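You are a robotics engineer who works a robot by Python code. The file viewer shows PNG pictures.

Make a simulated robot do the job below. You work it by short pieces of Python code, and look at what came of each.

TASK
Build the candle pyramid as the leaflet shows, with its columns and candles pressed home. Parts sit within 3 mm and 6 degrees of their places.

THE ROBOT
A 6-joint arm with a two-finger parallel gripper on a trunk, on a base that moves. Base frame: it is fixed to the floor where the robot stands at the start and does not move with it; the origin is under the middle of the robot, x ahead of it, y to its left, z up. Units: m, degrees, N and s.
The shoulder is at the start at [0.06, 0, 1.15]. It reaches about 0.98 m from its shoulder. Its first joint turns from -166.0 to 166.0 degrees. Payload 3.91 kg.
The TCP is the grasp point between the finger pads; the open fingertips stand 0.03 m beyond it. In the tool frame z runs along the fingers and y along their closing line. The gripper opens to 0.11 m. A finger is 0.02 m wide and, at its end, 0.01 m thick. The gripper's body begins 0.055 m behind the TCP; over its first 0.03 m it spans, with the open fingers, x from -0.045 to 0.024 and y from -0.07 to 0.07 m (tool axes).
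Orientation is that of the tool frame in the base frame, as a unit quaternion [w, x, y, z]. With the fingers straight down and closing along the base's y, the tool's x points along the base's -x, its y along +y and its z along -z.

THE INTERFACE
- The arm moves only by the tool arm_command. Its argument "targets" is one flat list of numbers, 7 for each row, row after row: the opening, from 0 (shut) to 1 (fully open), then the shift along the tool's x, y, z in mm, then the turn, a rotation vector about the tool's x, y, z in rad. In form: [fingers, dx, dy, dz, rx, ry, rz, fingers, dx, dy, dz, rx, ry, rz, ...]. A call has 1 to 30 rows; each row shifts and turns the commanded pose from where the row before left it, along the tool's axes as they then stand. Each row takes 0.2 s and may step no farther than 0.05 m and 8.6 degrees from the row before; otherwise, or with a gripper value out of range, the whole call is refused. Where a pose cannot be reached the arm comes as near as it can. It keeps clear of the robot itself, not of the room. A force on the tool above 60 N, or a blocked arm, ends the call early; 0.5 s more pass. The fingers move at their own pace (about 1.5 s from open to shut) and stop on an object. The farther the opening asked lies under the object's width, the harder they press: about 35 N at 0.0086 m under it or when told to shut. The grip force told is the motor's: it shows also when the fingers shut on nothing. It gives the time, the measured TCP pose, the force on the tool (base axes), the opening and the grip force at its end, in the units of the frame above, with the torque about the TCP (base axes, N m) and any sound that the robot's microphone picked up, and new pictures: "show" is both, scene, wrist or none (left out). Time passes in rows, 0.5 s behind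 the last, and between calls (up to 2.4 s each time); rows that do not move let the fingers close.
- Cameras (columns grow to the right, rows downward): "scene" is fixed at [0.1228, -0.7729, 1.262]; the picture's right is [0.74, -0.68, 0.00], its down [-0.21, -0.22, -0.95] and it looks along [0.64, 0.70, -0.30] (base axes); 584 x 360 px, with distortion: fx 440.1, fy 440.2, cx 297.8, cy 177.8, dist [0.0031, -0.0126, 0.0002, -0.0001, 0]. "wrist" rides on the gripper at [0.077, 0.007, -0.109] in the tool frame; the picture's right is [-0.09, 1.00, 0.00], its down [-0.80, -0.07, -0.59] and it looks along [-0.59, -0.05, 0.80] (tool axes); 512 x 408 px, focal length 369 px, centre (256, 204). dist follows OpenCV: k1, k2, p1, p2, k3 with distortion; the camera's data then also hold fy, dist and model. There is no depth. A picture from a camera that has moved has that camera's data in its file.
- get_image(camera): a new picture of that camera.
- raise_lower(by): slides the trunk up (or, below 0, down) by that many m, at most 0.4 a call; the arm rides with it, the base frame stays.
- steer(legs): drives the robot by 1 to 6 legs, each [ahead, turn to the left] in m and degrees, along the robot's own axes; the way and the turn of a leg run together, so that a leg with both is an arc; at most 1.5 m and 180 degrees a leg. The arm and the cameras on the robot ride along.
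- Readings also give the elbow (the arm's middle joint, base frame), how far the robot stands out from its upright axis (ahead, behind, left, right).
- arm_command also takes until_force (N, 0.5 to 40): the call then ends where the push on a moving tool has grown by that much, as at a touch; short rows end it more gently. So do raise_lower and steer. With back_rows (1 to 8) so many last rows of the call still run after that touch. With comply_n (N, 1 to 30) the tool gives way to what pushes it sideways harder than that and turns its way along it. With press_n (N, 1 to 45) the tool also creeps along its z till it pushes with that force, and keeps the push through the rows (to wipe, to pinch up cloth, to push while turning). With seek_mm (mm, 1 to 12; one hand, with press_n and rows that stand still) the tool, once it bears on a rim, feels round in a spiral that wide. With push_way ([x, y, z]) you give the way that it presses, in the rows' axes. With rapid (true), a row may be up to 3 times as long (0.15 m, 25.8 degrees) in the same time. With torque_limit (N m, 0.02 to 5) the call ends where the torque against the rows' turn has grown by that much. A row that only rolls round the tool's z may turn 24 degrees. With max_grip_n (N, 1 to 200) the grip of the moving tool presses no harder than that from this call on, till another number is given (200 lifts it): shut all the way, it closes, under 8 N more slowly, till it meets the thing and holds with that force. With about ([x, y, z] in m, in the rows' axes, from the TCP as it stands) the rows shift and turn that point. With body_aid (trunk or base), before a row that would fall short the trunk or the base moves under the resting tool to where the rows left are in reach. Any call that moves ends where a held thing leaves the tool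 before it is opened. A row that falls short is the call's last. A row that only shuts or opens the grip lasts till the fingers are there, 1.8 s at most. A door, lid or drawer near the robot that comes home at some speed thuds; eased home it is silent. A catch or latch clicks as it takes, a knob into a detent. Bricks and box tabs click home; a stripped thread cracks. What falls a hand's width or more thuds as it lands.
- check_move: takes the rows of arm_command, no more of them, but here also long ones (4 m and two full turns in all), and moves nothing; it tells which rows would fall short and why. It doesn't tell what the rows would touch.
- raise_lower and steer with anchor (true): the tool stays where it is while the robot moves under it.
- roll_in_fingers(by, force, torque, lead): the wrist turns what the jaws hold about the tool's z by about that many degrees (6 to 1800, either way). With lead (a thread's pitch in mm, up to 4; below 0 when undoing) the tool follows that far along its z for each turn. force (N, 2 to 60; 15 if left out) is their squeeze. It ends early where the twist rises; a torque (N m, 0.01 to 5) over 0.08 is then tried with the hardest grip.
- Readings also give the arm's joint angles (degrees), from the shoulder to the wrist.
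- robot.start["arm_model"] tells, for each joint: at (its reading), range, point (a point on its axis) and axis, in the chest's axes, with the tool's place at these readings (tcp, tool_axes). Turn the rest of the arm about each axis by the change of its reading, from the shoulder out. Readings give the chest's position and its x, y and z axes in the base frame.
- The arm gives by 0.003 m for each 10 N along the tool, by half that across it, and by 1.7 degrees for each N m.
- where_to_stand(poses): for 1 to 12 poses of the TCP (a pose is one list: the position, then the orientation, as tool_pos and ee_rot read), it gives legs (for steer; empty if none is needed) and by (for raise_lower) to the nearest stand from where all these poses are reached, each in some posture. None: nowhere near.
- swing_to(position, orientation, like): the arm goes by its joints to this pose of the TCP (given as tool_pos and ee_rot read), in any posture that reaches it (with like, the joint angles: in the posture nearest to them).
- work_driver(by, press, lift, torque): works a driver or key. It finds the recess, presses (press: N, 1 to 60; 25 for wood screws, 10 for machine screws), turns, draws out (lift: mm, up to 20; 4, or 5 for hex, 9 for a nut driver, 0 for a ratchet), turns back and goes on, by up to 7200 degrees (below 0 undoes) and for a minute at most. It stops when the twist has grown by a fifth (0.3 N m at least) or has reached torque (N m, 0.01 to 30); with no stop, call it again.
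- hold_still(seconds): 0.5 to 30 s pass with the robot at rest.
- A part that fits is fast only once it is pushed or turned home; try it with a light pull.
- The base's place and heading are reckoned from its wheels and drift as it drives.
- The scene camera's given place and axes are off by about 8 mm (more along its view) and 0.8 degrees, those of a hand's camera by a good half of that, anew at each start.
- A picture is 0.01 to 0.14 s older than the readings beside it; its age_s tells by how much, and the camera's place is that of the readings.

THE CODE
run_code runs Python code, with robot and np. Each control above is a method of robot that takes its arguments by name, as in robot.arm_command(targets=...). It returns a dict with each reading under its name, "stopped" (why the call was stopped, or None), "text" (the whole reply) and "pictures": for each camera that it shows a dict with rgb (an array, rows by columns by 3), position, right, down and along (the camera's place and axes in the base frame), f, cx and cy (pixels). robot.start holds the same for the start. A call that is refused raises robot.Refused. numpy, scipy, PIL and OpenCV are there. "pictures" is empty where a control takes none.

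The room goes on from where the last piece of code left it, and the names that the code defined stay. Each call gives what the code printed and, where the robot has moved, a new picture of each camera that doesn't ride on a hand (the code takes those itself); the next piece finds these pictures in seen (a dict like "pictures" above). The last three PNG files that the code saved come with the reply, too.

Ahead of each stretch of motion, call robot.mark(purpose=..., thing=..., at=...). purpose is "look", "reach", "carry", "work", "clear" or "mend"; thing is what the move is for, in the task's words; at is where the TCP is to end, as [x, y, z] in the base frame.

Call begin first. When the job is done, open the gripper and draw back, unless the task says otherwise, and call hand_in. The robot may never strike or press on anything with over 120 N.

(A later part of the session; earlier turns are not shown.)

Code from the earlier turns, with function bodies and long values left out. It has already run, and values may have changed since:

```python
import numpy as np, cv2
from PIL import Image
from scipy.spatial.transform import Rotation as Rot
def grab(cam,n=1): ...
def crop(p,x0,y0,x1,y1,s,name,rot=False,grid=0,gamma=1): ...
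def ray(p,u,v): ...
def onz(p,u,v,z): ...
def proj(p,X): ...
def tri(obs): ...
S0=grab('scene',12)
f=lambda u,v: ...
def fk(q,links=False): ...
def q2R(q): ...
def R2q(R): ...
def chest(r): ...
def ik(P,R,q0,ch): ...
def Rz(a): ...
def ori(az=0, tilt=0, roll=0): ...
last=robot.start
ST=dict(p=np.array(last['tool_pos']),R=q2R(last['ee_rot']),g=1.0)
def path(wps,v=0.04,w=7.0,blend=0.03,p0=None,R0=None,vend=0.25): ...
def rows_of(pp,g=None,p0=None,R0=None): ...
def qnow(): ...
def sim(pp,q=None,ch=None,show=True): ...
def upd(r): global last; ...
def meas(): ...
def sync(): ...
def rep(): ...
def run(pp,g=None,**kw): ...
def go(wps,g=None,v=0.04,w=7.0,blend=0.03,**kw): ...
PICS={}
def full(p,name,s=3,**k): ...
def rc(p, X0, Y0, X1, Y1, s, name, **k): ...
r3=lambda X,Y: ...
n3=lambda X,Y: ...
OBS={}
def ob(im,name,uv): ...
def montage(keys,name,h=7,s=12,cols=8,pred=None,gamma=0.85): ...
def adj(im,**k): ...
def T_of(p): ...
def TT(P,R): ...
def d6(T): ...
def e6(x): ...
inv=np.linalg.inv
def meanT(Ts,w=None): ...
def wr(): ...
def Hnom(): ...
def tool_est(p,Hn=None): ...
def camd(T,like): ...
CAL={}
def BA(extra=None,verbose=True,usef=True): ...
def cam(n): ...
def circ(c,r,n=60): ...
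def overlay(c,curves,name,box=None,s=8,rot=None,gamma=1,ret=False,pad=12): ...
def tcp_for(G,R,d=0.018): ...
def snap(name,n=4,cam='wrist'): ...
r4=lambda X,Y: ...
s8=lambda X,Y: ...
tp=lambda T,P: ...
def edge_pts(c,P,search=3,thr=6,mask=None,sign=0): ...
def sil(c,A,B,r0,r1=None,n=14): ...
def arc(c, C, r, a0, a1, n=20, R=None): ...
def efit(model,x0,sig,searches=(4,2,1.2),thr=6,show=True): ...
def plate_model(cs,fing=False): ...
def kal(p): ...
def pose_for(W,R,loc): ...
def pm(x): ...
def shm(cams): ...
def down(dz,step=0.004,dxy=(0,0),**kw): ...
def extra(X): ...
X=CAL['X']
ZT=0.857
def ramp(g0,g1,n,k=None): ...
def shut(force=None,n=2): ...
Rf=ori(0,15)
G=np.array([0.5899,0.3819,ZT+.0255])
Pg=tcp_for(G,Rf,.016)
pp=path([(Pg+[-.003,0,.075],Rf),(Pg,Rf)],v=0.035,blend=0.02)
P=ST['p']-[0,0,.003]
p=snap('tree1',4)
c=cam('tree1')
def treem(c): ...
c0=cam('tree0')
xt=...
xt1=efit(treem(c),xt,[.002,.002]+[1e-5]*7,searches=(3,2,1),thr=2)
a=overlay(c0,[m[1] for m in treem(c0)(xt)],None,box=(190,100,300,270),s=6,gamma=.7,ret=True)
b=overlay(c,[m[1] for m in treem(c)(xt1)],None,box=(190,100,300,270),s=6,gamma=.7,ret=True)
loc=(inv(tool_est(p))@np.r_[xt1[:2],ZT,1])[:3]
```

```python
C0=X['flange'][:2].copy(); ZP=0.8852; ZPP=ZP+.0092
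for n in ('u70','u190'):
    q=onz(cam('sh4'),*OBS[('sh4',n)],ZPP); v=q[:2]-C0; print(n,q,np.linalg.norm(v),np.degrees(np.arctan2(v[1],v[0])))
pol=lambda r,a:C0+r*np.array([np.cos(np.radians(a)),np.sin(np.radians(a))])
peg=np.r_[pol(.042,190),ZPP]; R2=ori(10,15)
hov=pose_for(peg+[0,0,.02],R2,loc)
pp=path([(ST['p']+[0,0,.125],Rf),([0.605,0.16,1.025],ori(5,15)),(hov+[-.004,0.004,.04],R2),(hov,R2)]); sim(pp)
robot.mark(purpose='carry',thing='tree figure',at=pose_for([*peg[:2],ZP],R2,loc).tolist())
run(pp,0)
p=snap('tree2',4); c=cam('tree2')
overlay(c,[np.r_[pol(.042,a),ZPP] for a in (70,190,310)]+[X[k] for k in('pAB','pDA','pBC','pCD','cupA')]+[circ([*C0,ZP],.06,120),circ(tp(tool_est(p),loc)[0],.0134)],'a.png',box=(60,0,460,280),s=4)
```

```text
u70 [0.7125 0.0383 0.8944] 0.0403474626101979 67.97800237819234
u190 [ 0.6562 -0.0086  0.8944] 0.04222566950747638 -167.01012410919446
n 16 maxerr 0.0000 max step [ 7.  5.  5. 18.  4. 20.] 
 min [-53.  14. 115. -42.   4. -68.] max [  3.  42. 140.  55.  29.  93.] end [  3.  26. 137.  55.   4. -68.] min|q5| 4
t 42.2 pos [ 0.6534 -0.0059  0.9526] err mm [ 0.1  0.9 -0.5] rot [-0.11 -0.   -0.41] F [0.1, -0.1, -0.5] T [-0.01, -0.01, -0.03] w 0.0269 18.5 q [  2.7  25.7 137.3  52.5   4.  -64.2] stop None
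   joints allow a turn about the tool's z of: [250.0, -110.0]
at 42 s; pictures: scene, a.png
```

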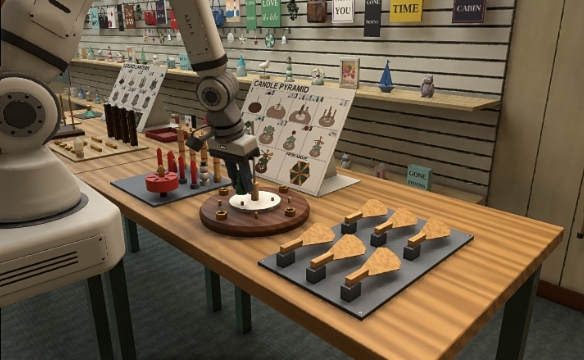

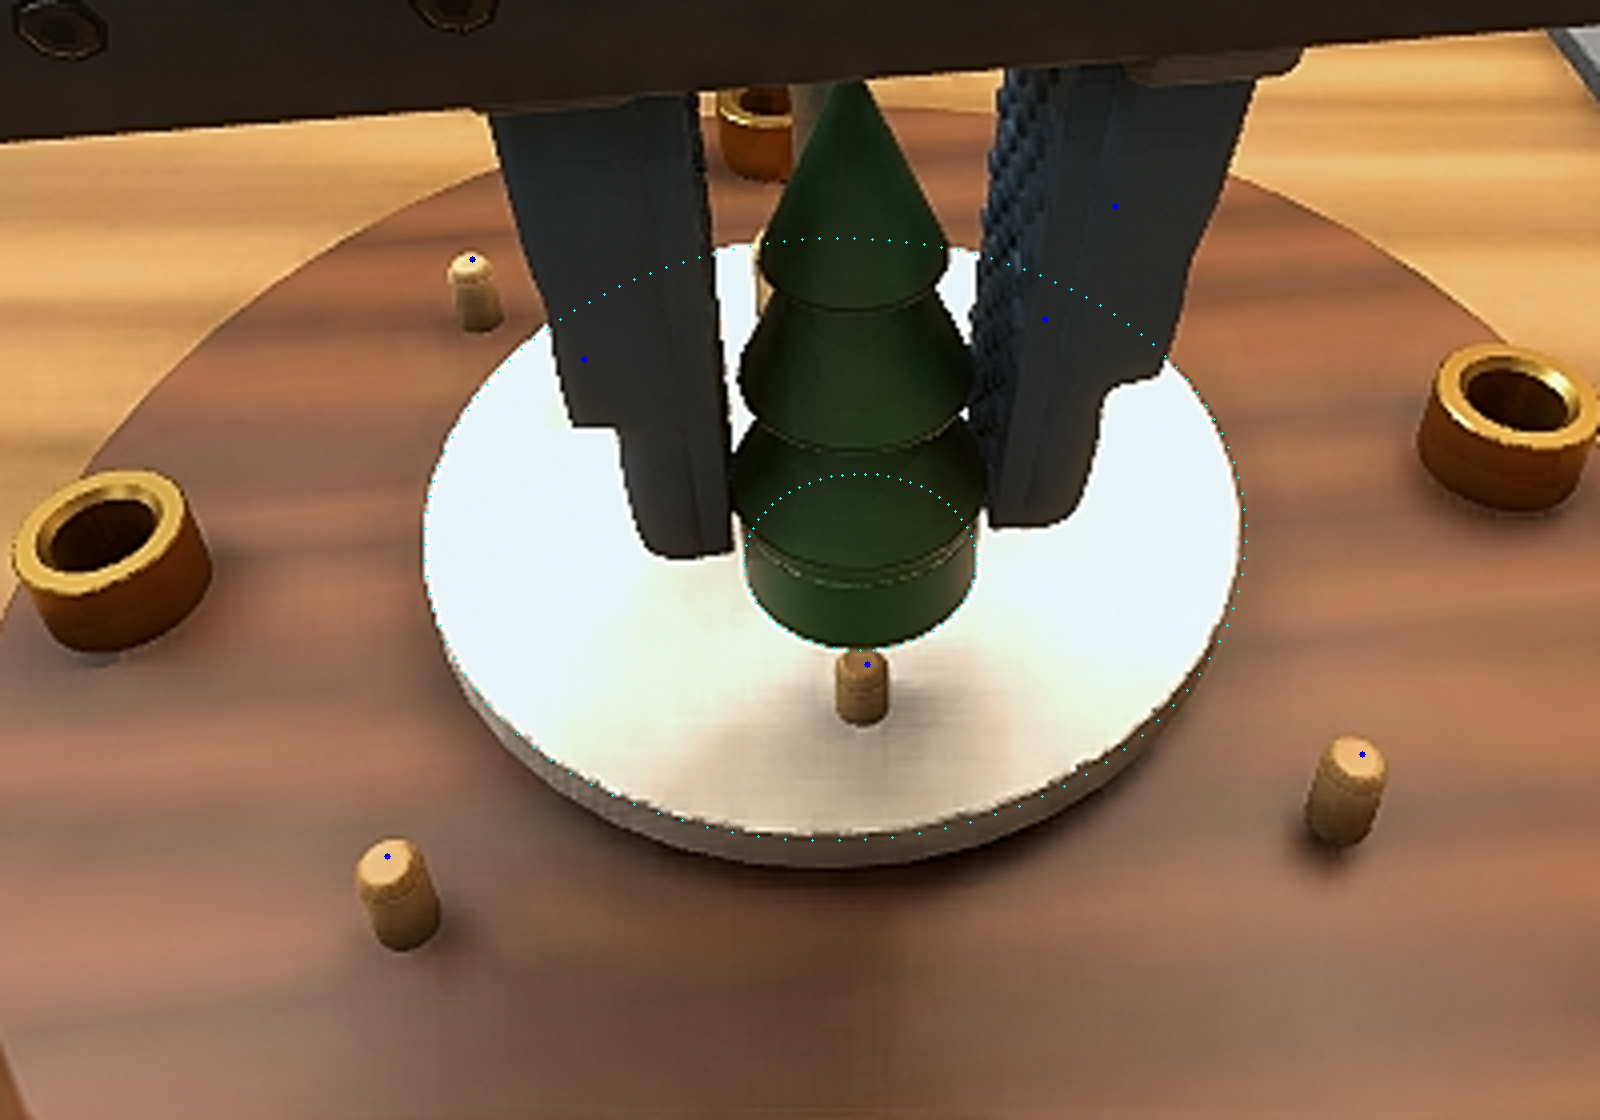

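```python
def pegm(c,zb,h=.006,r=.0032):
    def m(x):
        C=np.array([x[0],x[1],zb]); return [(c,arc(c,C,x[2],-70,70,10))]+[(c,s) for s in sil(c,C+[0,0,.001],C+[0,0,h],x[2],n=6)]
    return m
def platefit(c,a0=-100,a1=100):
    m=lambda x:[(c,arc(c,x[:3],x[3],a0,a1,70))]
    return efit(m,[*C0,ZP,.06],[.001,.001,.001,1e-5],searches=(3,1.5))
xpl=platefit(c)
xg=efit(pegm(c,xpl[2]),[*peg[:2],.0032],[.002,.002,.0003],searches=(3,1.5,1))
Tt=tool_est(p); print('tree',tp(Tt,loc),'peg radius',np.linalg.norm(xg[:2]-xpl[:2]))
xt2=efit(lambda x:[(c,arc(c,[x[0],x[1],tp(Tt,loc)[0][2]],.0134,-75,75,24))],tp(Tt,loc)[0][:2],[.002,.002],searches=(2,1))
sim([(ST['p']-[0,0,.003*i],ST['R']) for i in range(11)])
```

```text
fit [0.6985 0.0016 0.8847 0.06  ] sd [0.0001 0.     0.0002 0.    ] n 70 med px 0.15
fit [ 0.6572 -0.0057  0.0034] sd [0.0001 0.0001 0.0001] n 22 med px 0.03
tree [[ 0.6565 -0.0057  0.9136]] peg radius 0.04194588087366318
fit [ 0.6567 -0.0057] sd [0.0001 0.0001] n 24 med px 0.09
n 11 maxerr 0.0000 max step [0. 1. 0. 8. 0. 8.] 
 min [   3.   26.  137.   52.    3. -140.] max [  3.  31. 137. 127.   4. -64.] end [   3.   31.  137.  127.    4. -140.] min|q5| 3
at 42 s; pictures: none, as the robot has not moved
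```

```python
r=down(0.032,0.003,dxy=(.0005,0),until_force=5)
p=snap('tree3',3); print('tree bottom',tp(tool_est(p),loc),'plate',xpl[2])
overlay(cam('tree3'),[circ([*xg[:2],xpl[2]],.0134),circ(xpl[:3],.06,120)],'a.png',box=(60,0,460,280),s=4)
```

```text
t 45.1 pos [ 0.6523 -0.0072  0.9236] err mm [-1.5 -0.4  2.5] rot [ 0.   -0.11 -0.28] F [0.1, -0.7, 1.1] T [0.01, -0.04, 0.0] w 0.0269 18.7 q [   2.8   30.5  137.3  127.3    4.2 -139.4] stop stopped in row 11: the force on the tool changed by as much as was asked; the commanded pose now lies on the row's line, as far along as the tool got
   joints allow a turn about the tool's z of: [320.0, -40.0] | stopped in row 11: the force on the tool changed by as much as was asked; the commanded pose now lies on the row's line, as far along as the tool got
tree bottom [[ 0.6562 -0.0074  0.8852]] plate 0.8847137191227475
at 45 s; pictures: scene, a.png
```

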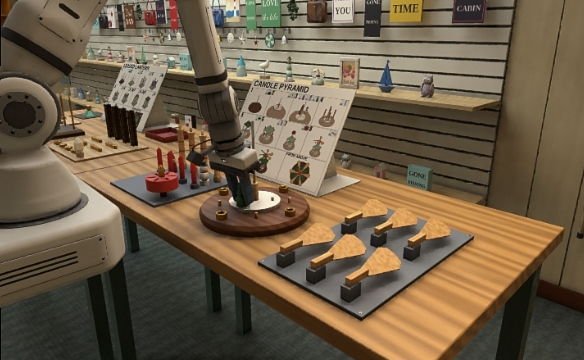

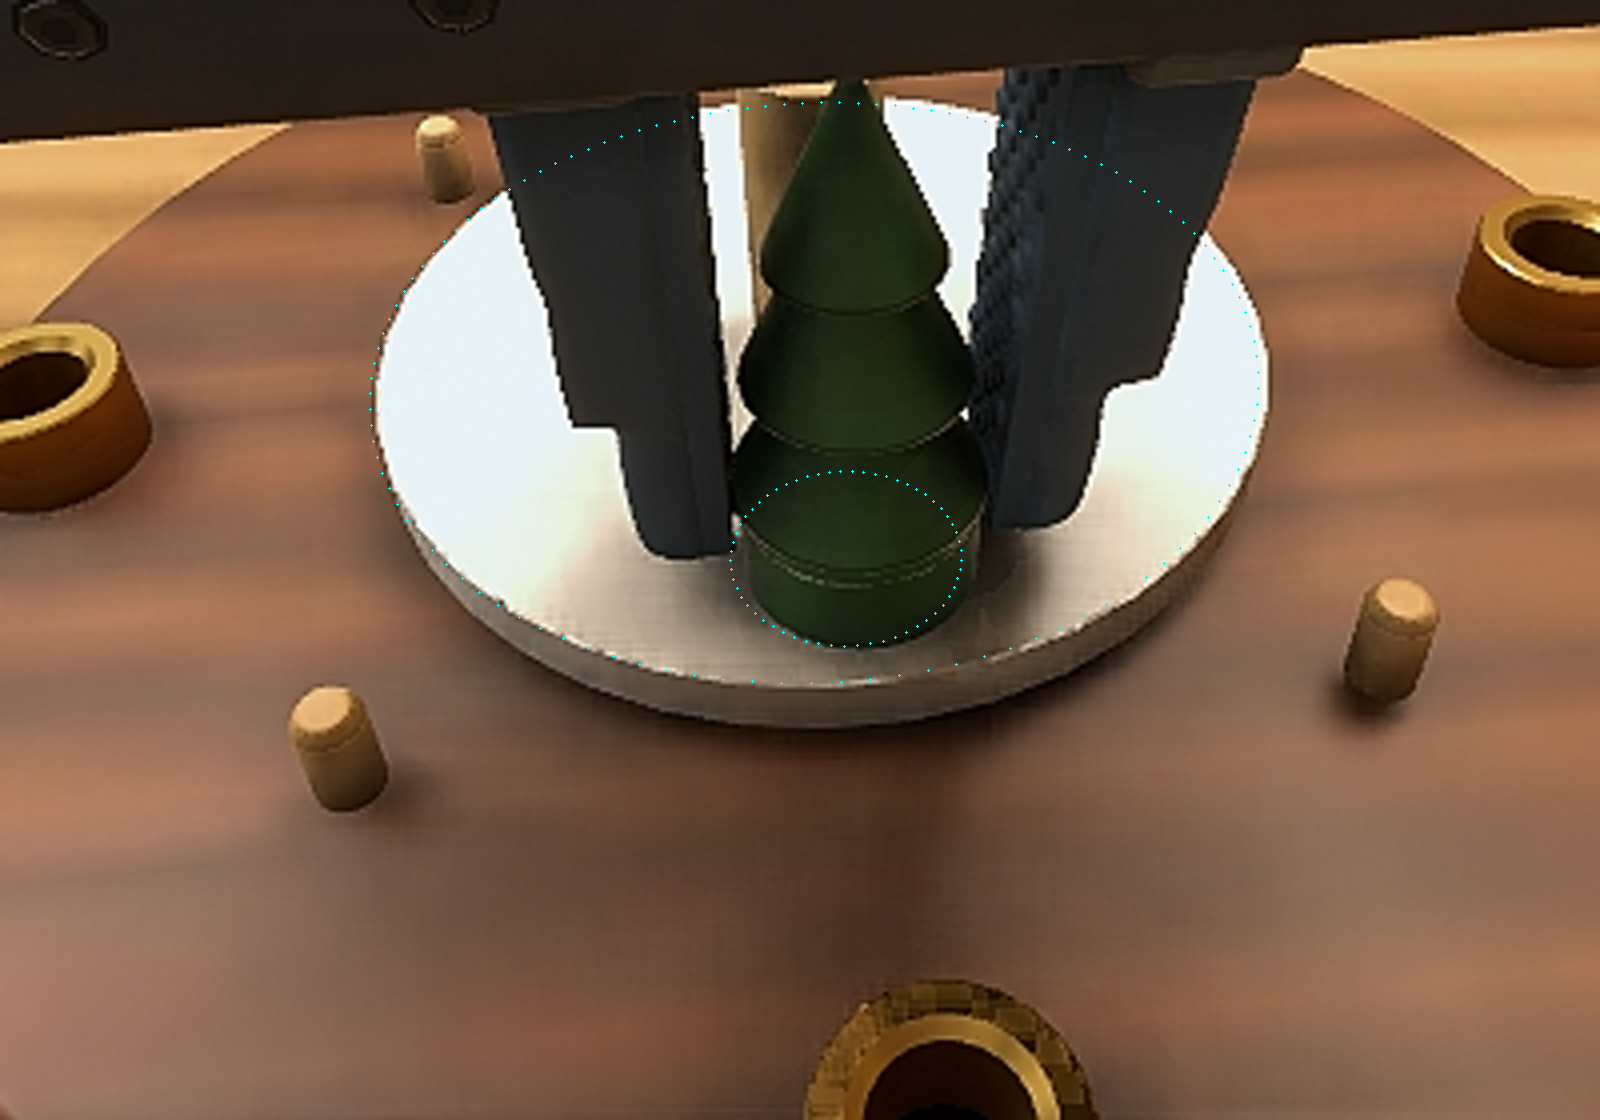

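```python
c=cam('tr1'); cw=cam('w1')
def basefit(cs,xy,r,a=75,z=ZT,sr=.001,thr=4):
    return efit(lambda x:[(k,arc(k,[x[0],x[1],z],x[2],-a,a,20)) for k in cs],[*xy,r],[.003,.003,sr],searches=(3,2,1),thr=thr)
cur=[]
print('santa tip',onz(c,*OBS[('tr1','santa')],ZT+.066))
xs_=basefit([c],onz(c,*r3(540,483),ZT)[:2],.0134,a=60,sr=.0002); cur.append(circ([*xs_[:2],ZT],xs_[2]))
COL=[];CAND=[]
def colm(cs):
    return lambda x:[(k,s) for k in cs for s in sil(k,[x[0],x[1],ZT+.052],[x[0],x[1],ZT+.074],x[2],n=8)]
for a in [(985,243),(815,263),(647,282),(476,303)]:
    pass
for a in [(1003,108),(820,128),(627,146),(430,163)]:
    print('col top',onz(c,*r3(*a),ZT+.125))
for a in [(814,352),(661,369)]:
    x=basefit([c],onz(c,*r3(*a),ZT)[:2],.011); cur.append(circ([*x[:2],ZT],x[2]))
for i in range(1,5): print('cand',onz(c,*OBS[('tr1','cand%d'%i)],.9426))
for a in [(1017,500),(851,524),(680,549),(504,575)]:
    x=basefit([c],onz(c,*r3(*a),ZT)[:2],.0115); cur.append(circ([*x[:2],ZT],x[2])); CAND.append(x[:2])
overlay(c,cur,'a.png',s=6)
print(tri([(cw,*OBS[('w1','col2')]),(cam('s0'),202,130.3)]))
```

```text
santa tip [0.697  0.4086 0.923 ]
fit [0.696  0.408  0.0134] sd [0.0003 0.0002 0.0002] n 20 med px 0.08
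col top [0.7408 0.246  0.982 ]
col top [0.7378 0.3036 0.982 ]
col top [0.7361 0.3627 0.982 ]
col top [0.735  0.4216 0.982 ]
fit [0.7446 0.3022 0.0106] sd [0.0005 0.0002 0.0003] n 20 med px 0.03
fit [0.7414 0.3623 0.0109] sd [0.0005 0.0002 0.0004] n 20 med px 0.07
cand [0.6728 0.2387 0.9426]
cand [0.6688 0.2986 0.9426]
cand [0.6653 0.3583 0.9426]
cand [0.6621 0.4178 0.9426]
fit [0.6733 0.2383 0.0118] sd [0.0004 0.0002 0.0003] n 20 med px 0.02
fit [0.6698 0.2981 0.0117] sd [0.0004 0.0002 0.0003] n 20 med px 0.04
fit [0.6663 0.358  0.0117] sd [0.0004 0.0002 0.0003] n 20 med px 0.10
fit [0.6629 0.4178 0.0118] sd [0.0004 0.0002 0.0003] n 20 med px 0.03
(array([0.7446, 0.3032, 0.994 ]), [array([-0.1,  0.3]), array([-0.1,  0. ])])
at 45 s; pictures: a.png
```

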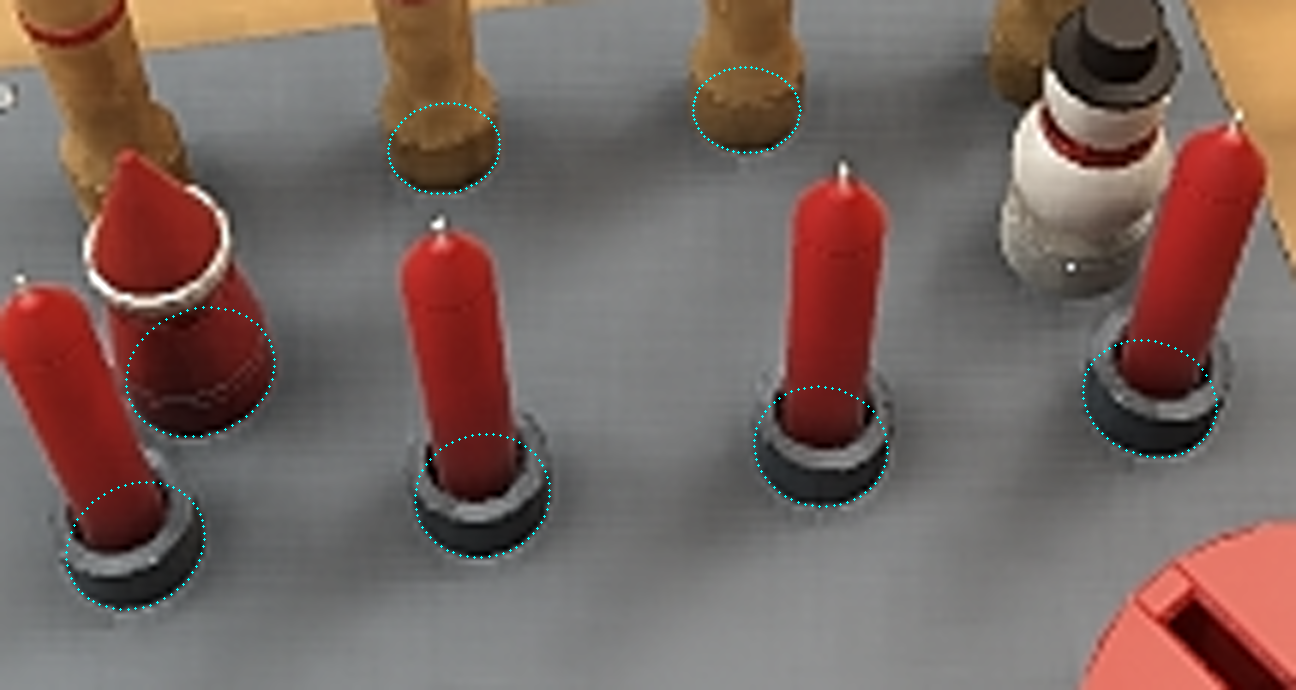

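```python
COL=[np.array([0.7480,0.2426])+i*np.array([-.0034,.0599]) for i in range(4)]
def vcyl(xy,z0,z1,r): return np.array([[xy[0],xy[1],z,r] for z in np.linspace(z0+r*.5,z1-r,max(2,int((z1-z0)/.006)))])
def disc(xy,z,R,r=.003): return np.array([[xy[0]+a,xy[1]+b,z-r,r] for a in np.arange(-R,R+1e-6,.008) for b in np.arange(-R,R+1e-6,.008) if a*a+b*b<=R*R]+[[*q[:2],z-r,r] for q in circ([*xy,0],R-r,50)])
ENV={}
for i in range(4):
    ENV['col%d'%i]=np.vstack([vcyl(COL[i],ZT,ZT+.133,.011),[[*COL[i],.99,.004]]]); ENV['cand%d'%i]=np.vstack([vcyl(CAND[i],ZT,ZT+.081,.007),[[*CAND[i],.941,.0015]]])
SNOW=np.array([0.7073,0.2457]); SANTA=np.array([0.6963,0.4082]); HUB=np.array([0.582,0.243])
ENV['snow']=vcyl(SNOW,ZT,ZT+.066,.012);ENV['santa']=vcyl(SANTA,ZT,ZT+.066,.012);ENV['tree']=vcyl(pol(.042,190),ZP,ZP+.064,.012)
ENV['hub']=np.vstack([disc(HUB,.912,.04),vcyl(HUB,.9,.94,.008)])
ENV['shaft']=np.vstack([vcyl(C0,.88,1.073,.003),vcyl(C0,.88,.928,.009)]); ENV['plate']=disc(C0,ZP,.06)
for k in ('cupA','cupB','cupC','cupD'): ENV[k]=disc(X[k][:2],X[k][2],.0115)
lb,lr=np.array([.857,.398,.852]),np.array([.881,-.022,.852]); lu=np.array([.14,.008,.265])
ENV['leaflet']=np.array([[*(lb+(lr-lb)*a+lu*b),.004] for a in np.linspace(0,1,36) for b in np.linspace(0,1,26)])
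def sdbox(P,lo,hi):
    lo=np.array(lo);hi=np.array(hi);q=np.abs(P-(lo+hi)/2)-(hi-lo)/2; return np.linalg.norm(np.maximum(q,0),axis=1)+np.minimum(q.max(1),0)
def sdcap(P,A,B,r):
    A=np.array(A);B=np.array(B);t=np.clip((P-A)@(B-A)/((B-A)@(B-A)),0,1);return np.linalg.norm(P-A-t[:,None]*(B-A),axis=1)-r
def clear(pp,w=.04,held=None,skip=(),Q=None,top=5):
    seq=[]; prev=(ST['p'],ST['R']) if Q is None or len(Q)==len(pp)+1 else pp[0]
    best={}; ch=chest(last); ws=[w]*len(pp) if np.isscalar(w) else w
    names=[k for k in ENV if k not in skip]; E=np.vstack([ENV[k] for k in names]); lab=np.concatenate([[i]*len(ENV[k]) for i,k in enumerate(names)])
    for j,(P1,R1_) in enumerate(pp):
        P0_,R0_=pp[j-1] if j else pp[0]; w=ws[j]
        for t in (.34,.67,1):
            P=P0_+(P1-P0_)*t; R=R0_@Rot.from_rotvec(t*Rot.from_matrix(R0_.T@R1_).as_rotvec()).as_matrix()
            L=(E[:,:3]-P)@R; A=L.copy();A[:,1]=np.abs(A[:,1])
            D=dict(tip=sdbox(A,[-.01,w/2,.012],[.01,w/2+.011,.03]),finger=sdbox(A,[-.01,w/2,-.055],[.01,w/2+.018,.012]),
              body=sdbox(L,[-.03,-.062,-.115],[.024,.062,-.055]),bulge=sdbox(L,[-.046,-.02,-.115],[-.02,.02,-.055]),
              wrist=np.minimum(sdcap(L,[0,0,-.155],[0,0,-.21],.052),sdcap(L,[0,0,-.2],[0,0,-.21],.065)),cam=sdcap(L,[.083,.007,-.118],[.05,0,-.12],.022))
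            if held is not None:
                for i,(a,b,r) in enumerate(held): D['held%d'%i]=sdcap(L,a,b,r)
            if Q is not None and t==1:
                pts=[ch[0]+ch[1]@u for u in fk(Q[j+1],True)[2]]
                D['forearm']=sdcap(E[:,:3],pts[2],pts[4],.06); D['upper']=sdcap(E[:,:3],pts[1],pts[2],.075)
            for k,d in D.items():
                d=d-E[:,3]; i=d.argmin(); key=(k,names[lab[i]])
                if d[i]<best.get(key,(9,))[0]: best[key]=(d[i],j)
    print('clearance mm:',[(k[0],k[1],round(v[0]*1000,1),v[1]) for k,v in sorted(best.items(),key=lambda a:a[1][0])[:top]])
def plan(wps,w=.04,held=None,skip=(),**k):
    pp=path(wps,**k); Q=sim(pp); clear(pp,w,held,skip,Q); return pp
sync(); kal(PICS['tree3'])
Rs=ori(11.5,18); Pg=tcp_for([*SNOW,ZT+.0165],Rs,.0247)
P0=ST['p'].copy(); R0=ST['R'].copy()
ppa=plan([(P0-.03*R0[:,2],R0)],w=.04,v=.012,vend=.8)
ppb=plan([(P0-.075*R0[:,2],R0),([.655,.14,1.01],Rs),(Pg+[-.003,-.005,.11],Rs),(Pg+[0,0,.06],Rs),(Pg,Rs)],w=.04,v=.035,blend=.02)
```

```text
n 4 maxerr 0.0000 max step [ 0.  2.  0. 22.  0. 22.] 
 min [   3.   25.  137.   69.    3. -139.] max [  3.  30. 139. 127.   4. -81.] end [  3.  25. 139.  69.   4. -81.] min|q5| 3
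clearance mm: [('finger', 'tree', np.float64(7.4), 1), ('tip', 'tree', np.float64(7.4), 3), ('bulge', 'shaft', np.float64(13.3), 0), ('body', 'shaft', np.float64(28.7), 0), ('wrist', 'shaft', np.float64(32.0), 0)]
n 15 maxerr 0.0000 max step [ 6.  5.  5. 55.  3. 54.] 
 min [ -31.   17.  119.  -66.    3. -139.] max [  3.  41. 140. 127.  15.  84.] end [-31.  41. 119. -66.   6.  84.] min|q5| 3
clearance mm: [('body', 'cand0', np.float64(3.3), 14), ('tip', 'tree', np.float64(7.4), 1), ('finger', 'tree', np.float64(7.4), 0), ('tip', 'snow', np.float64(7.8), 12), ('finger', 'snow', np.float64(8.0), 13)]
at 45 s; pictures: none, as the robot has not moved
```

```python
robot.mark(purpose='clear',thing='tree figure',at=(P0-.03*R0[:,2]).tolist())
run([(P0,R0)]*2+ppa,.37)
robot.mark(purpose='reach',thing='snowman figure',at=Pg.tolist())
ppb=plan([(P0-.075*R0[:,2],R0),([.655,.14,1.01],Rs),(Pg+[-.003,-.005,.11],Rs),(Pg+[0,0,.06],Rs),(Pg+[0,0,.004],Rs)],w=.04,v=.035,blend=.02)
run(ppb,.37)
p=snap('snow0',4); overlay(cam('snow0'),[X['snow'],circ([*SNOW,ZT],.0134),X['cand1']],'a.png',box=(130,40,370,280),s=5,gamma=.8)
```

```text
t 47.3 pos [ 0.6449 -0.0084  0.9531] err mm [-0.3  0.5  0.4] rot [ 0.1  -0.11 -0.09] F [0.3, -0.5, 0.3] T [0.03, -0.03, -0.01] w 0.041 0.0 q [  3.1  25.1 139.   72.6   3.6 -84.7] stop None
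   joints allow a turn about the tool's z of: [260.0, -100.0]
n 14 maxerr 0.0000 max step [ 6.  4.  5. 26.  3. 26.] 
 min [-31.  17. 120. -62.   4. -85.] max [  3.  40. 140.  73.  16.  80.] end [-31.  40. 120. -62.   7.  80.] min|q5| 4
clearance mm: [('body', 'cand0', np.float64(7.1), 13), ('tip', 'tree', np.float64(7.5), 0), ('tip', 'snow', np.float64(7.9), 11), ('finger', 'snow', np.float64(8.0), 12), ('bulge', 'col0', np.float64(9.1), 13)]
t 50.5 pos [0.7003 0.2439 0.8994] err mm [ 0.5 -0.3 -1.6] rot [-0.12  0.07  0.22] F [0.5, -0.5, -0.4] T [0.0, 0.01, -0.04] w 0.041 0.1 q [-30.8  40.5 119.5 -63.    6.5  81.1] stop None
   joints allow a turn about the tool's z of: [100.0, -260.0]
at 51 s; pictures: scene, a.png
```

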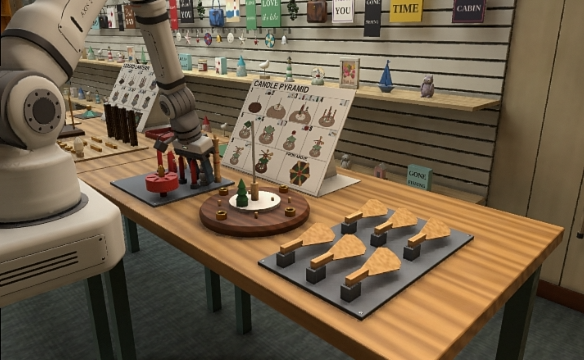

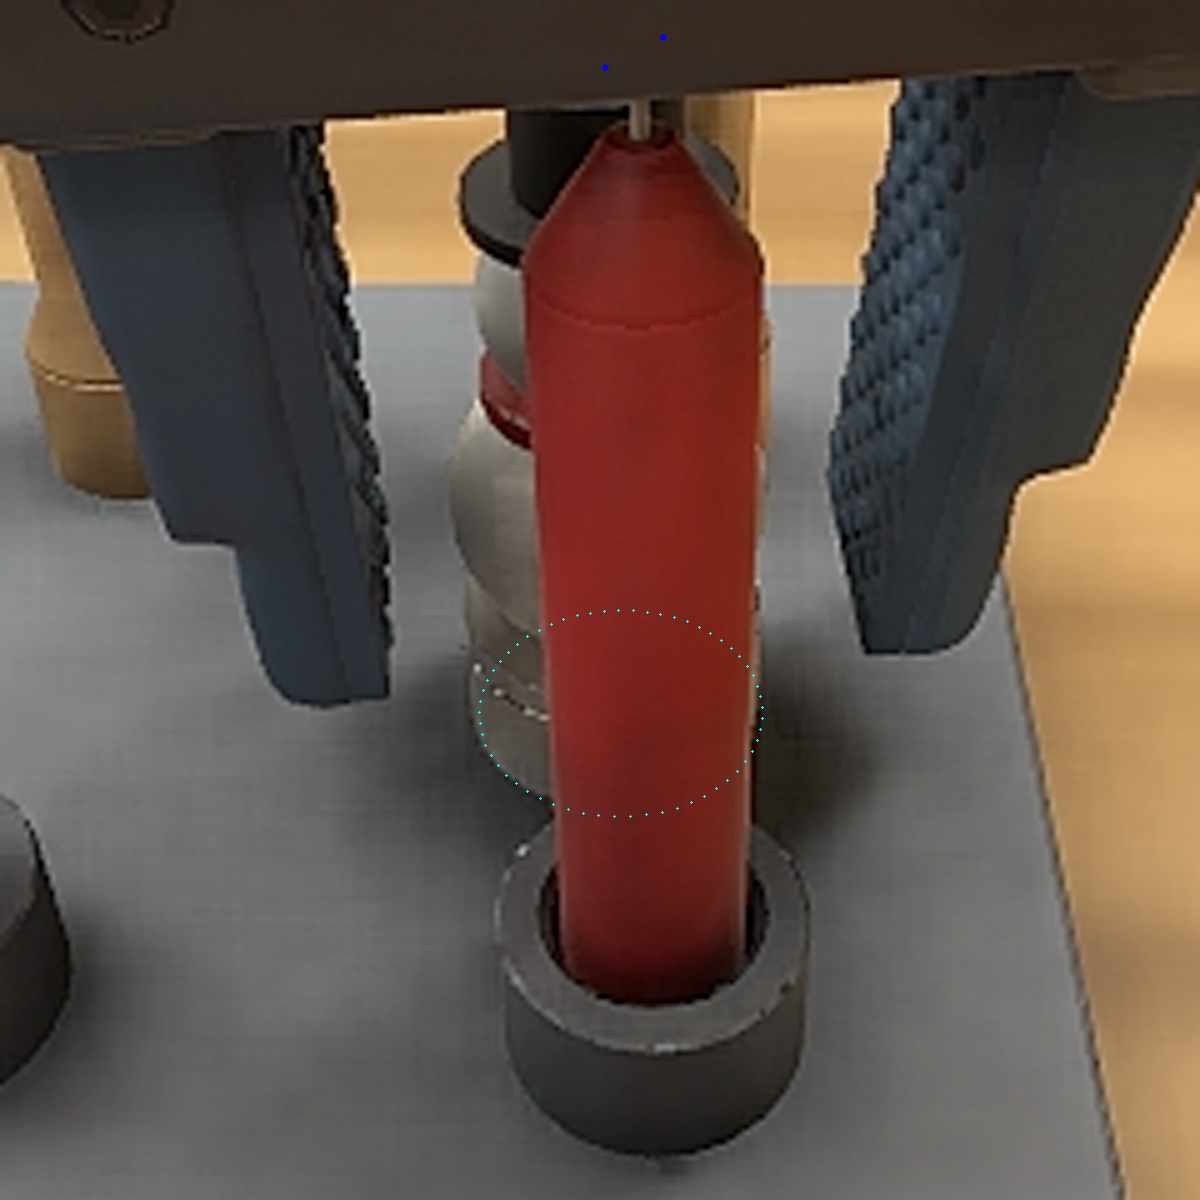

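```python
P=ST['p']-[0,0,.002]+.0005*Rs[:,1]
run([(P,Rs)]*3,[.33,0,0],max_grip_n=25)
p=snap('snow1',3); Tt=tool_est(p); loc=(inv(Tt)@np.r_[SNOW,ZT,1])[:3]; loc[1]=0; upl=Tt[:3,:3].T@[0,0,1]; print(loc)
held=[(loc+upl*.012,loc+upl*.055,.0135)]
peg=np.r_[pol(.042,311),ZPP]; R2=ori(131,18); hov=pose_for(peg+[0,0,.022],R2,loc)
w_=lambda r,a,z,az:(pose_for([*pol(r,a),z],ori(az,18),loc),ori(az,18))
pp=plan([(P+[0,0,.06],Rs),(P+[-.003,-.003,.115],Rs),w_(.12,130,.985,20),w_(.085,190,.985,50),w_(.07,255,.97,95),w_(.046,305,.945,131),(hov,R2)],w=.027,held=held,skip=('snow',),blend=.02)
```

```text
t 52.0 pos [0.6981 0.2458 0.899 ] err mm [-1.6  1.1  0. ] rot [0.08 0.2  0.37] F [-0.3, 1.1, 0.4] T [-0.03, 0.0, 0.02] w 0.0265 20.3 q [-30.9  40.7 119.5 -64.3   6.5  82.5] stop None
   mean force: [-0.01, 0.2, 0.54] | joints allow a turn about the tool's z of: [90.0, -260.0]
[0.0044 0.     0.0428]
n 26 maxerr 0.0000 max step [ 6.  5.  6. 18.  4. 29.] 
 min [ -31.   10.  105.  -64.    6. -151.] max [ 18.  41. 144.  43.  53.  82.] end [  10.   40.  105.   15.   50. -151.] min|q5| 6
clearance mm: [('bulge', 'col0', np.float64(9.3), 0), ('finger', 'cand0', np.float64(9.6), 0), ('held0', 'cand0', np.float64(15.1), 2), ('held0', 'col0', np.float64(15.1), 0), ('tip', 'col0', np.float64(17.2), 0)]
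at 52 s; pictures: scene
```

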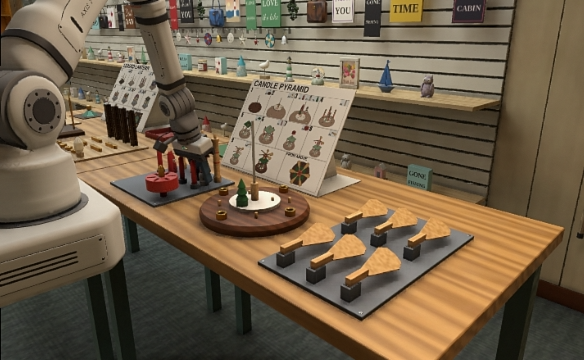

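```python
robot.mark(purpose='carry',thing='snowman figure',at=pose_for([*peg[:2],ZP],R2,loc).tolist())
run(pp,0); del ENV['snow']
p=snap('snow2',4); c=cam('snow2')
def figview(p,c,loc):
    Tt=tool_est(p); b=tp(Tt,loc)[0]
    overlay(c,[np.r_[pol(.042,a),ZPP] for a in (71,191,311)]+[X[k] for k in('pAB','pDA','pBC','pCD','cupA')]+[circ([*C0,ZP],.06,120),circ(b,.0134),b+Tt[:3,:3]@upl*.055],'a.png',box=(60,0,460,280),s=4)
figview(p,c,loc)
```

```text
t 57.7 pos [ 0.7328 -0.0361  0.9583] err mm [ 1.9  1.6 -0.1] rot [ 0.09 -0.23  0.3 ] F [0.2, 0.5, -0.8] T [-0.02, -0.03, 0.01] w 0.0265 20.7 q [   9.3   39.8  104.9   14.9   50.1 -151.6] stop None
   joints allow a turn about the tool's z of: [320.0, -20.0]
at 58 s; pictures: scene, a.png
```

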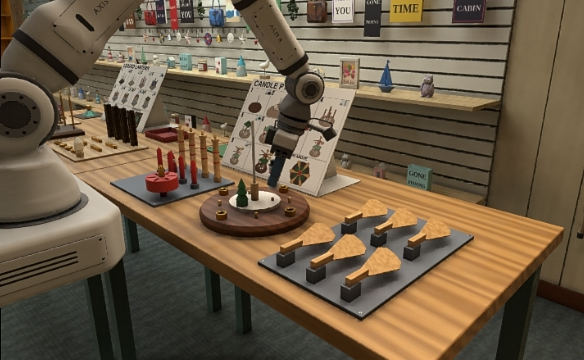

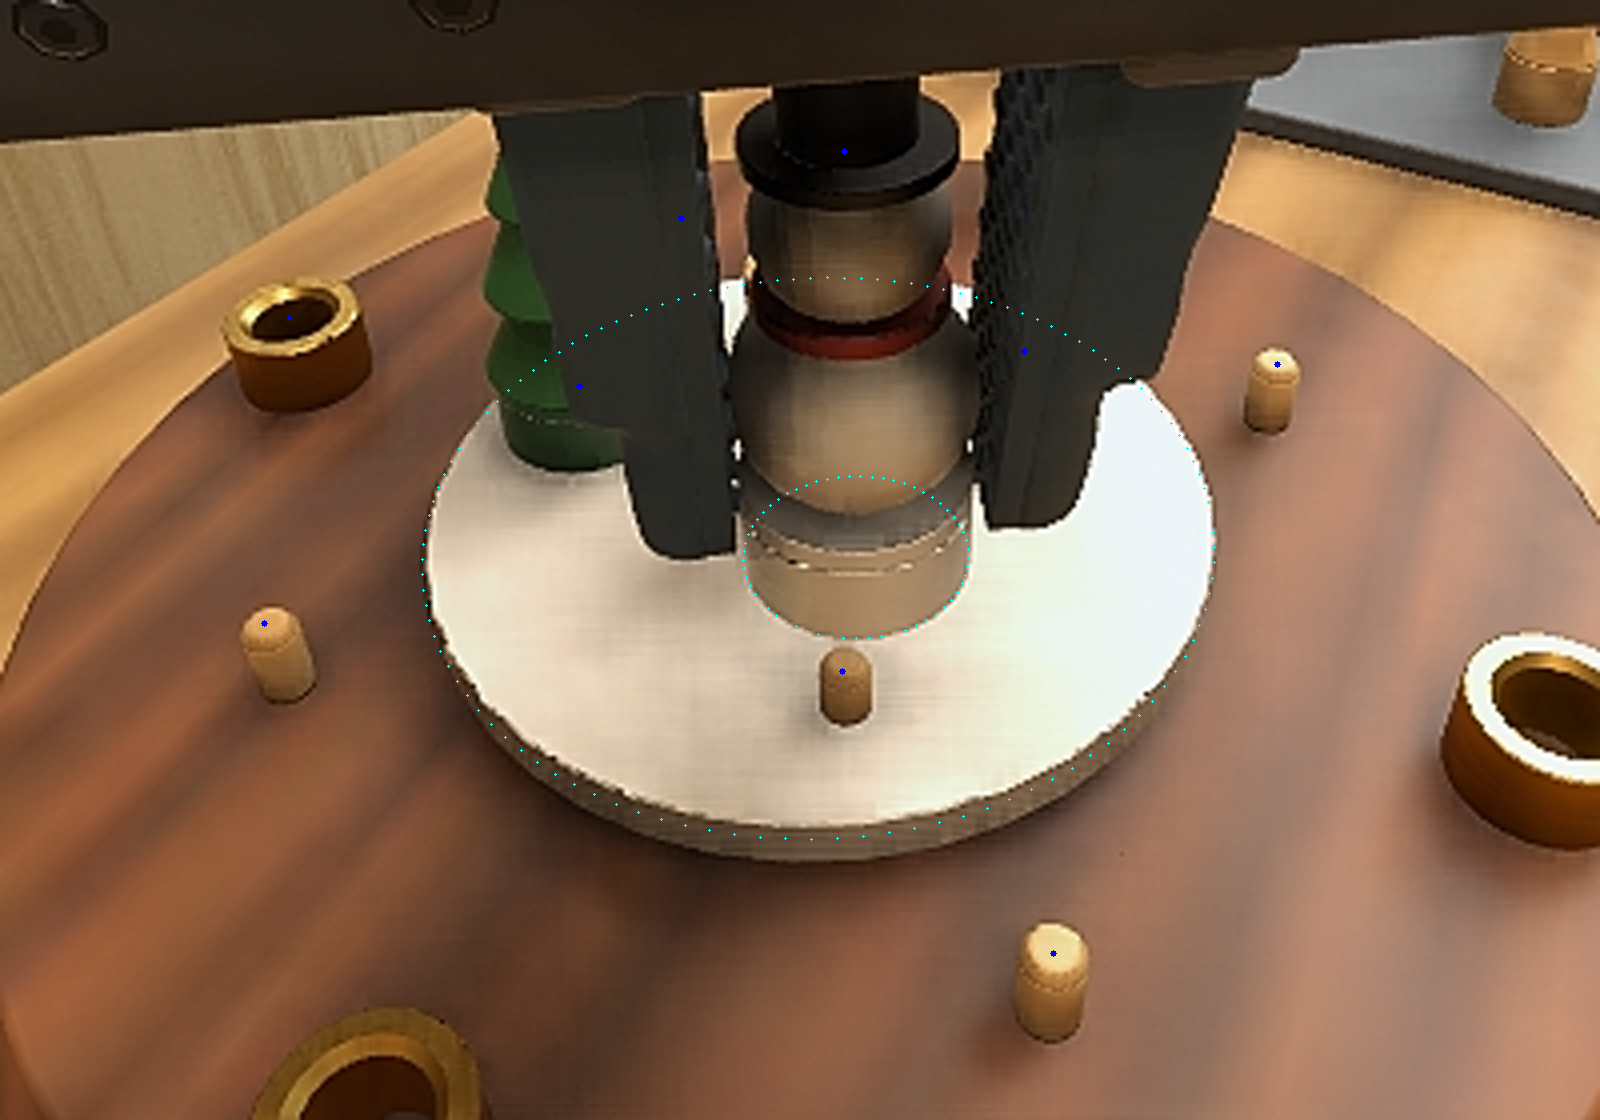

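```python
def figalign(p,c,loc,peg):
    m=lambda x:[(c,arc(c,x[:3],x[3],-100,100,70),None,0)]
    xpl=efit(m,[*C0,ZP,.06],[.001,.001,.001,1e-5],searches=(4,2,1.5))
    xg=efit(pegm(c,xpl[2]),[*(peg[:2]+xpl[:2]-C0),.0034],[.002,.002,.0001],searches=(3,1.5,1))
    b=tp(tool_est(p),loc)[0]
    xb=efit(lambda x:[(c,arc(c,x,.0134,-80,80,30))],b,[.002,.002,.0005],searches=(2.5,1))
    v=xg[:2]-xpl[:2]
    print('peg r',np.linalg.norm(v),'ang',np.degrees(np.arctan2(v[1],v[0])),'bottom',xb,'gap',xb[2]-xpl[2],'dxy',xg[:2]-xb[:2])
    overlay(c,[k[1] for k in m(xpl)]+[k[1] for k in pegm(c,xpl[2])(xg)]+[circ(xb,.0134)],'a.png',s=6)
    return xg[:2]-xb[:2],xb[2]-xpl[2]
dxy,gap=figalign(p,c,loc,peg)
```

```text
fit [0.6965 0.0026 0.8851 0.06  ] sd [0.0001 0.0001 0.0002 0.    ] n 70 med px 0.19
fit [ 0.724  -0.0289  0.0034] sd [0.0001 0.0001 0.0001] n 22 med px 0.01
fit [ 0.727  -0.0299  0.9159] sd [0.0002 0.0003 0.0005] n 30 med px 0.10
peg r 0.04183155283628178 ang -48.890168357681546 bottom [ 0.727  -0.0299  0.9159] gap 0.030890227171234796 dxy [-0.003  0.001]
at 58 s; pictures: a.png
```

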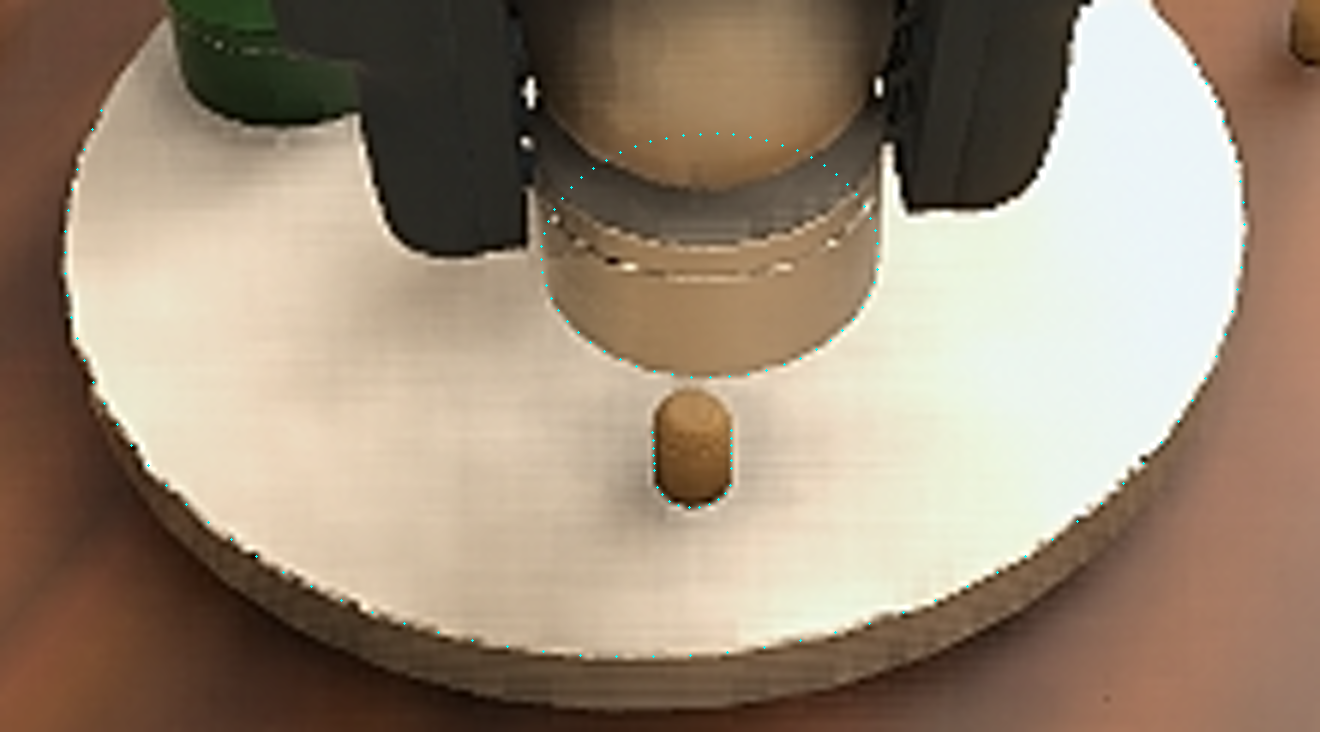

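```python
def settle(dxy,gap,pre=0.014,over=.003,step=.0025,F=5,**kw):
    # glide sideways while dropping to just above the peg, then feel down
    P=ST['p'].copy();R=ST['R'];d=np.array([dxy[0],dxy[1],0]);n1=max(2,int(np.ceil((gap-pre)/.005)))
    pp=[(P+d*min(1,(i+1)/(n1-1))-[0,0,(gap-pre)*(i+1)/n1],R) for i in range(n1)]
    n2=int(np.ceil((pre+over)/step)); pp+=[(P+d-[0,0,gap-pre+(pre+over)*(i+1)/n2],R) for i in range(n2)]
    z0=meas()[0][2]; r=run(pp,until_force=F,**kw); print('went down',z0-meas()[0][2],'of',gap); return r
settle([-.0027,.0007],gap)
p=snap('snow3',3); figview(p,cam('snow3'),loc)
```

```text
t 60.6 pos [ 0.7288 -0.0366  0.927 ] err mm [0.6 0.4 2.5] rot [ 0.09 -0.23  0.3 ] F [-0.5, -0.5, 2.1] T [0.02, -0.02, -0.05] w 0.0265 20.7 q [   9.4   42.8  105.6   15.8   46.6 -152.9] stop stopped in row 11: the force on the tool changed by as much as was asked; the commanded pose now lies on the row's line, as far along as the tool got
   joints allow a turn about the tool's z of: [320.0, -20.0] | stopped in row 11: the force on the tool changed by as much as was asked; the commanded pose now lies on the row's line, as far along as the tool got
went down 0.031299999999999994 of 0.030890227171234796
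at 61 s; pictures: scene, a.png
```

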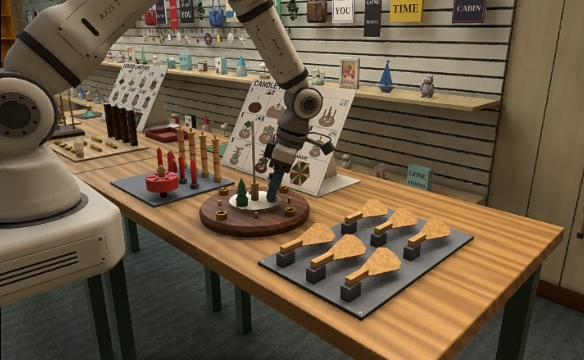

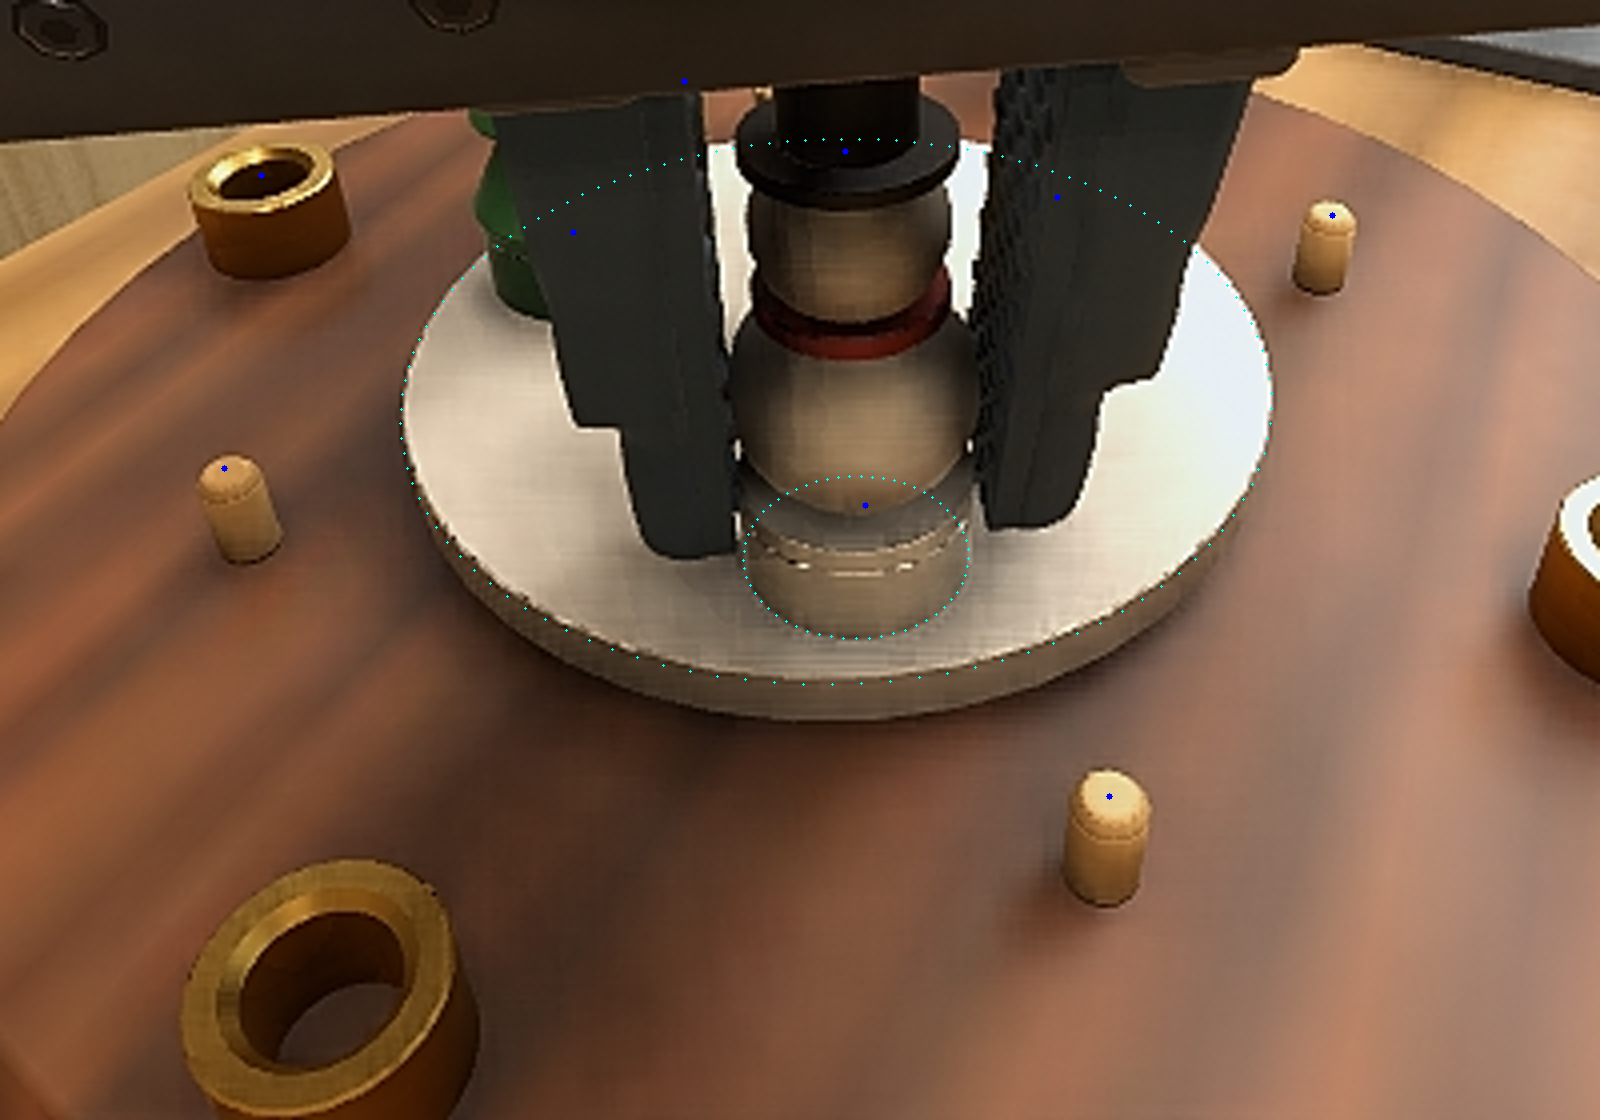

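```python
kal(PICS['snow3']); ENV['snow']=vcyl(pol(.042,311),ZP,ZP+.066,.012)
P0=ST['p'].copy(); R0=ST['R'].copy()
Rs=ori(-15.9,18); Pg=tcp_for([*SANTA,ZT+.0165],Rs,.0247)
wps=[(P0-.08*R0[:,2],R0),([.735,-.04,1.125],ori(100,18)),([.69,.10,1.13],ori(55,18)),(Pg+[-.005,-.03,.15],ori(-10,18)),(Pg+[0,0,.09],Rs),(Pg+[0,0,.003],Rs)]
pp=plan(wps,w=.04,v=.04,w_=None,blend=.025) if False else plan(wps,v=.04,blend=.025)
```

```text
n 28 maxerr 0.0000 max step [ 5.  5.  5.  8.  4. 18.] 
 min [ -48.    9.   96.  -33.   26. -153.] max [ 12.  50. 123.  24.  62.  93.] end [-48.  50.  96. -33.  31.  93.] min|q5| 26
clearance mm: [('body', 'cand3', np.float64(6.1), 27), ('bulge', 'col3', np.float64(6.6), 27), ('finger', 'snow', np.float64(6.9), 0), ('tip', 'snow', np.float64(6.9), 1), ('finger', 'santa', np.float64(8.0), 26)]
at 61 s; pictures: none, as the robot has not moved
```

```python
robot.mark(purpose='clear',thing='snowman figure',at=wps[0][0].tolist())
run([(P0,R0)]*2+pp[:3],.37)
robot.mark(purpose='reach',thing='red figure',at=Pg.tolist())
pp=plan(wps[1:],v=.04,blend=.025) if ST['p'][2]>0.99 else plan(wps,v=.04,blend=.025)
run(pp,.37)
p=snap('santa0',4); overlay(cam('santa0'),[circ([*SANTA,ZT],.0134),circ([*CAND[3],ZT],.0118)],'a.png',box=(130,40,370,280),s=5,gamma=.8)
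print(tool_est(p)[:3,3]-Pg)
```

```text
t 62.6 pos [ 0.7438 -0.0507  1.0066] err mm [ 0.3  3.  -1. ] rot [-0.21  0.1   0.14] F [0.2, 0.4, 0.1] T [0.0, 0.0, 0.03] w 0.0404 0.0 q [  10.7   36.1  101.8   13.5   56.8 -149. ] stop None
   joints allow a turn about the tool's z of: [320.0, -20.0]
n 26 maxerr 0.0000 max step [ 5.  5.  5.  8.  4. 18.] 
 min [ -48.    9.   96.  -33.   26. -149.] max [ 12.  50. 123.  24.  61.  93.] end [-48.  50.  96. -33.  31.  93.] min|q5| 26
clearance mm: [('body', 'cand3', np.float64(6.1), 25), ('bulge', 'col3', np.float64(6.6), 25), ('finger', 'santa', np.float64(8.0), 24), ('tip', 'santa', np.float64(8.0), 23), ('finger', 'cand2', np.float64(11.4), 23)]
t 68.2 pos [0.6886 0.4109 0.897 ] err mm [-0.4  0.6 -3. ] rot [-0.18  0.49 -0.2 ] F [0.7, 0.0, -1.2] T [0.0, 0.0, 0.01] w 0.0404 0.1 q [-48.4  50.3  95.5 -32.6  30.8  92.1] stop None
   joints allow a turn about the tool's z of: [80.0, -260.0]
[-0.0002  0.0003  0.0001]
at 68 s; pictures: scene, a.png
```

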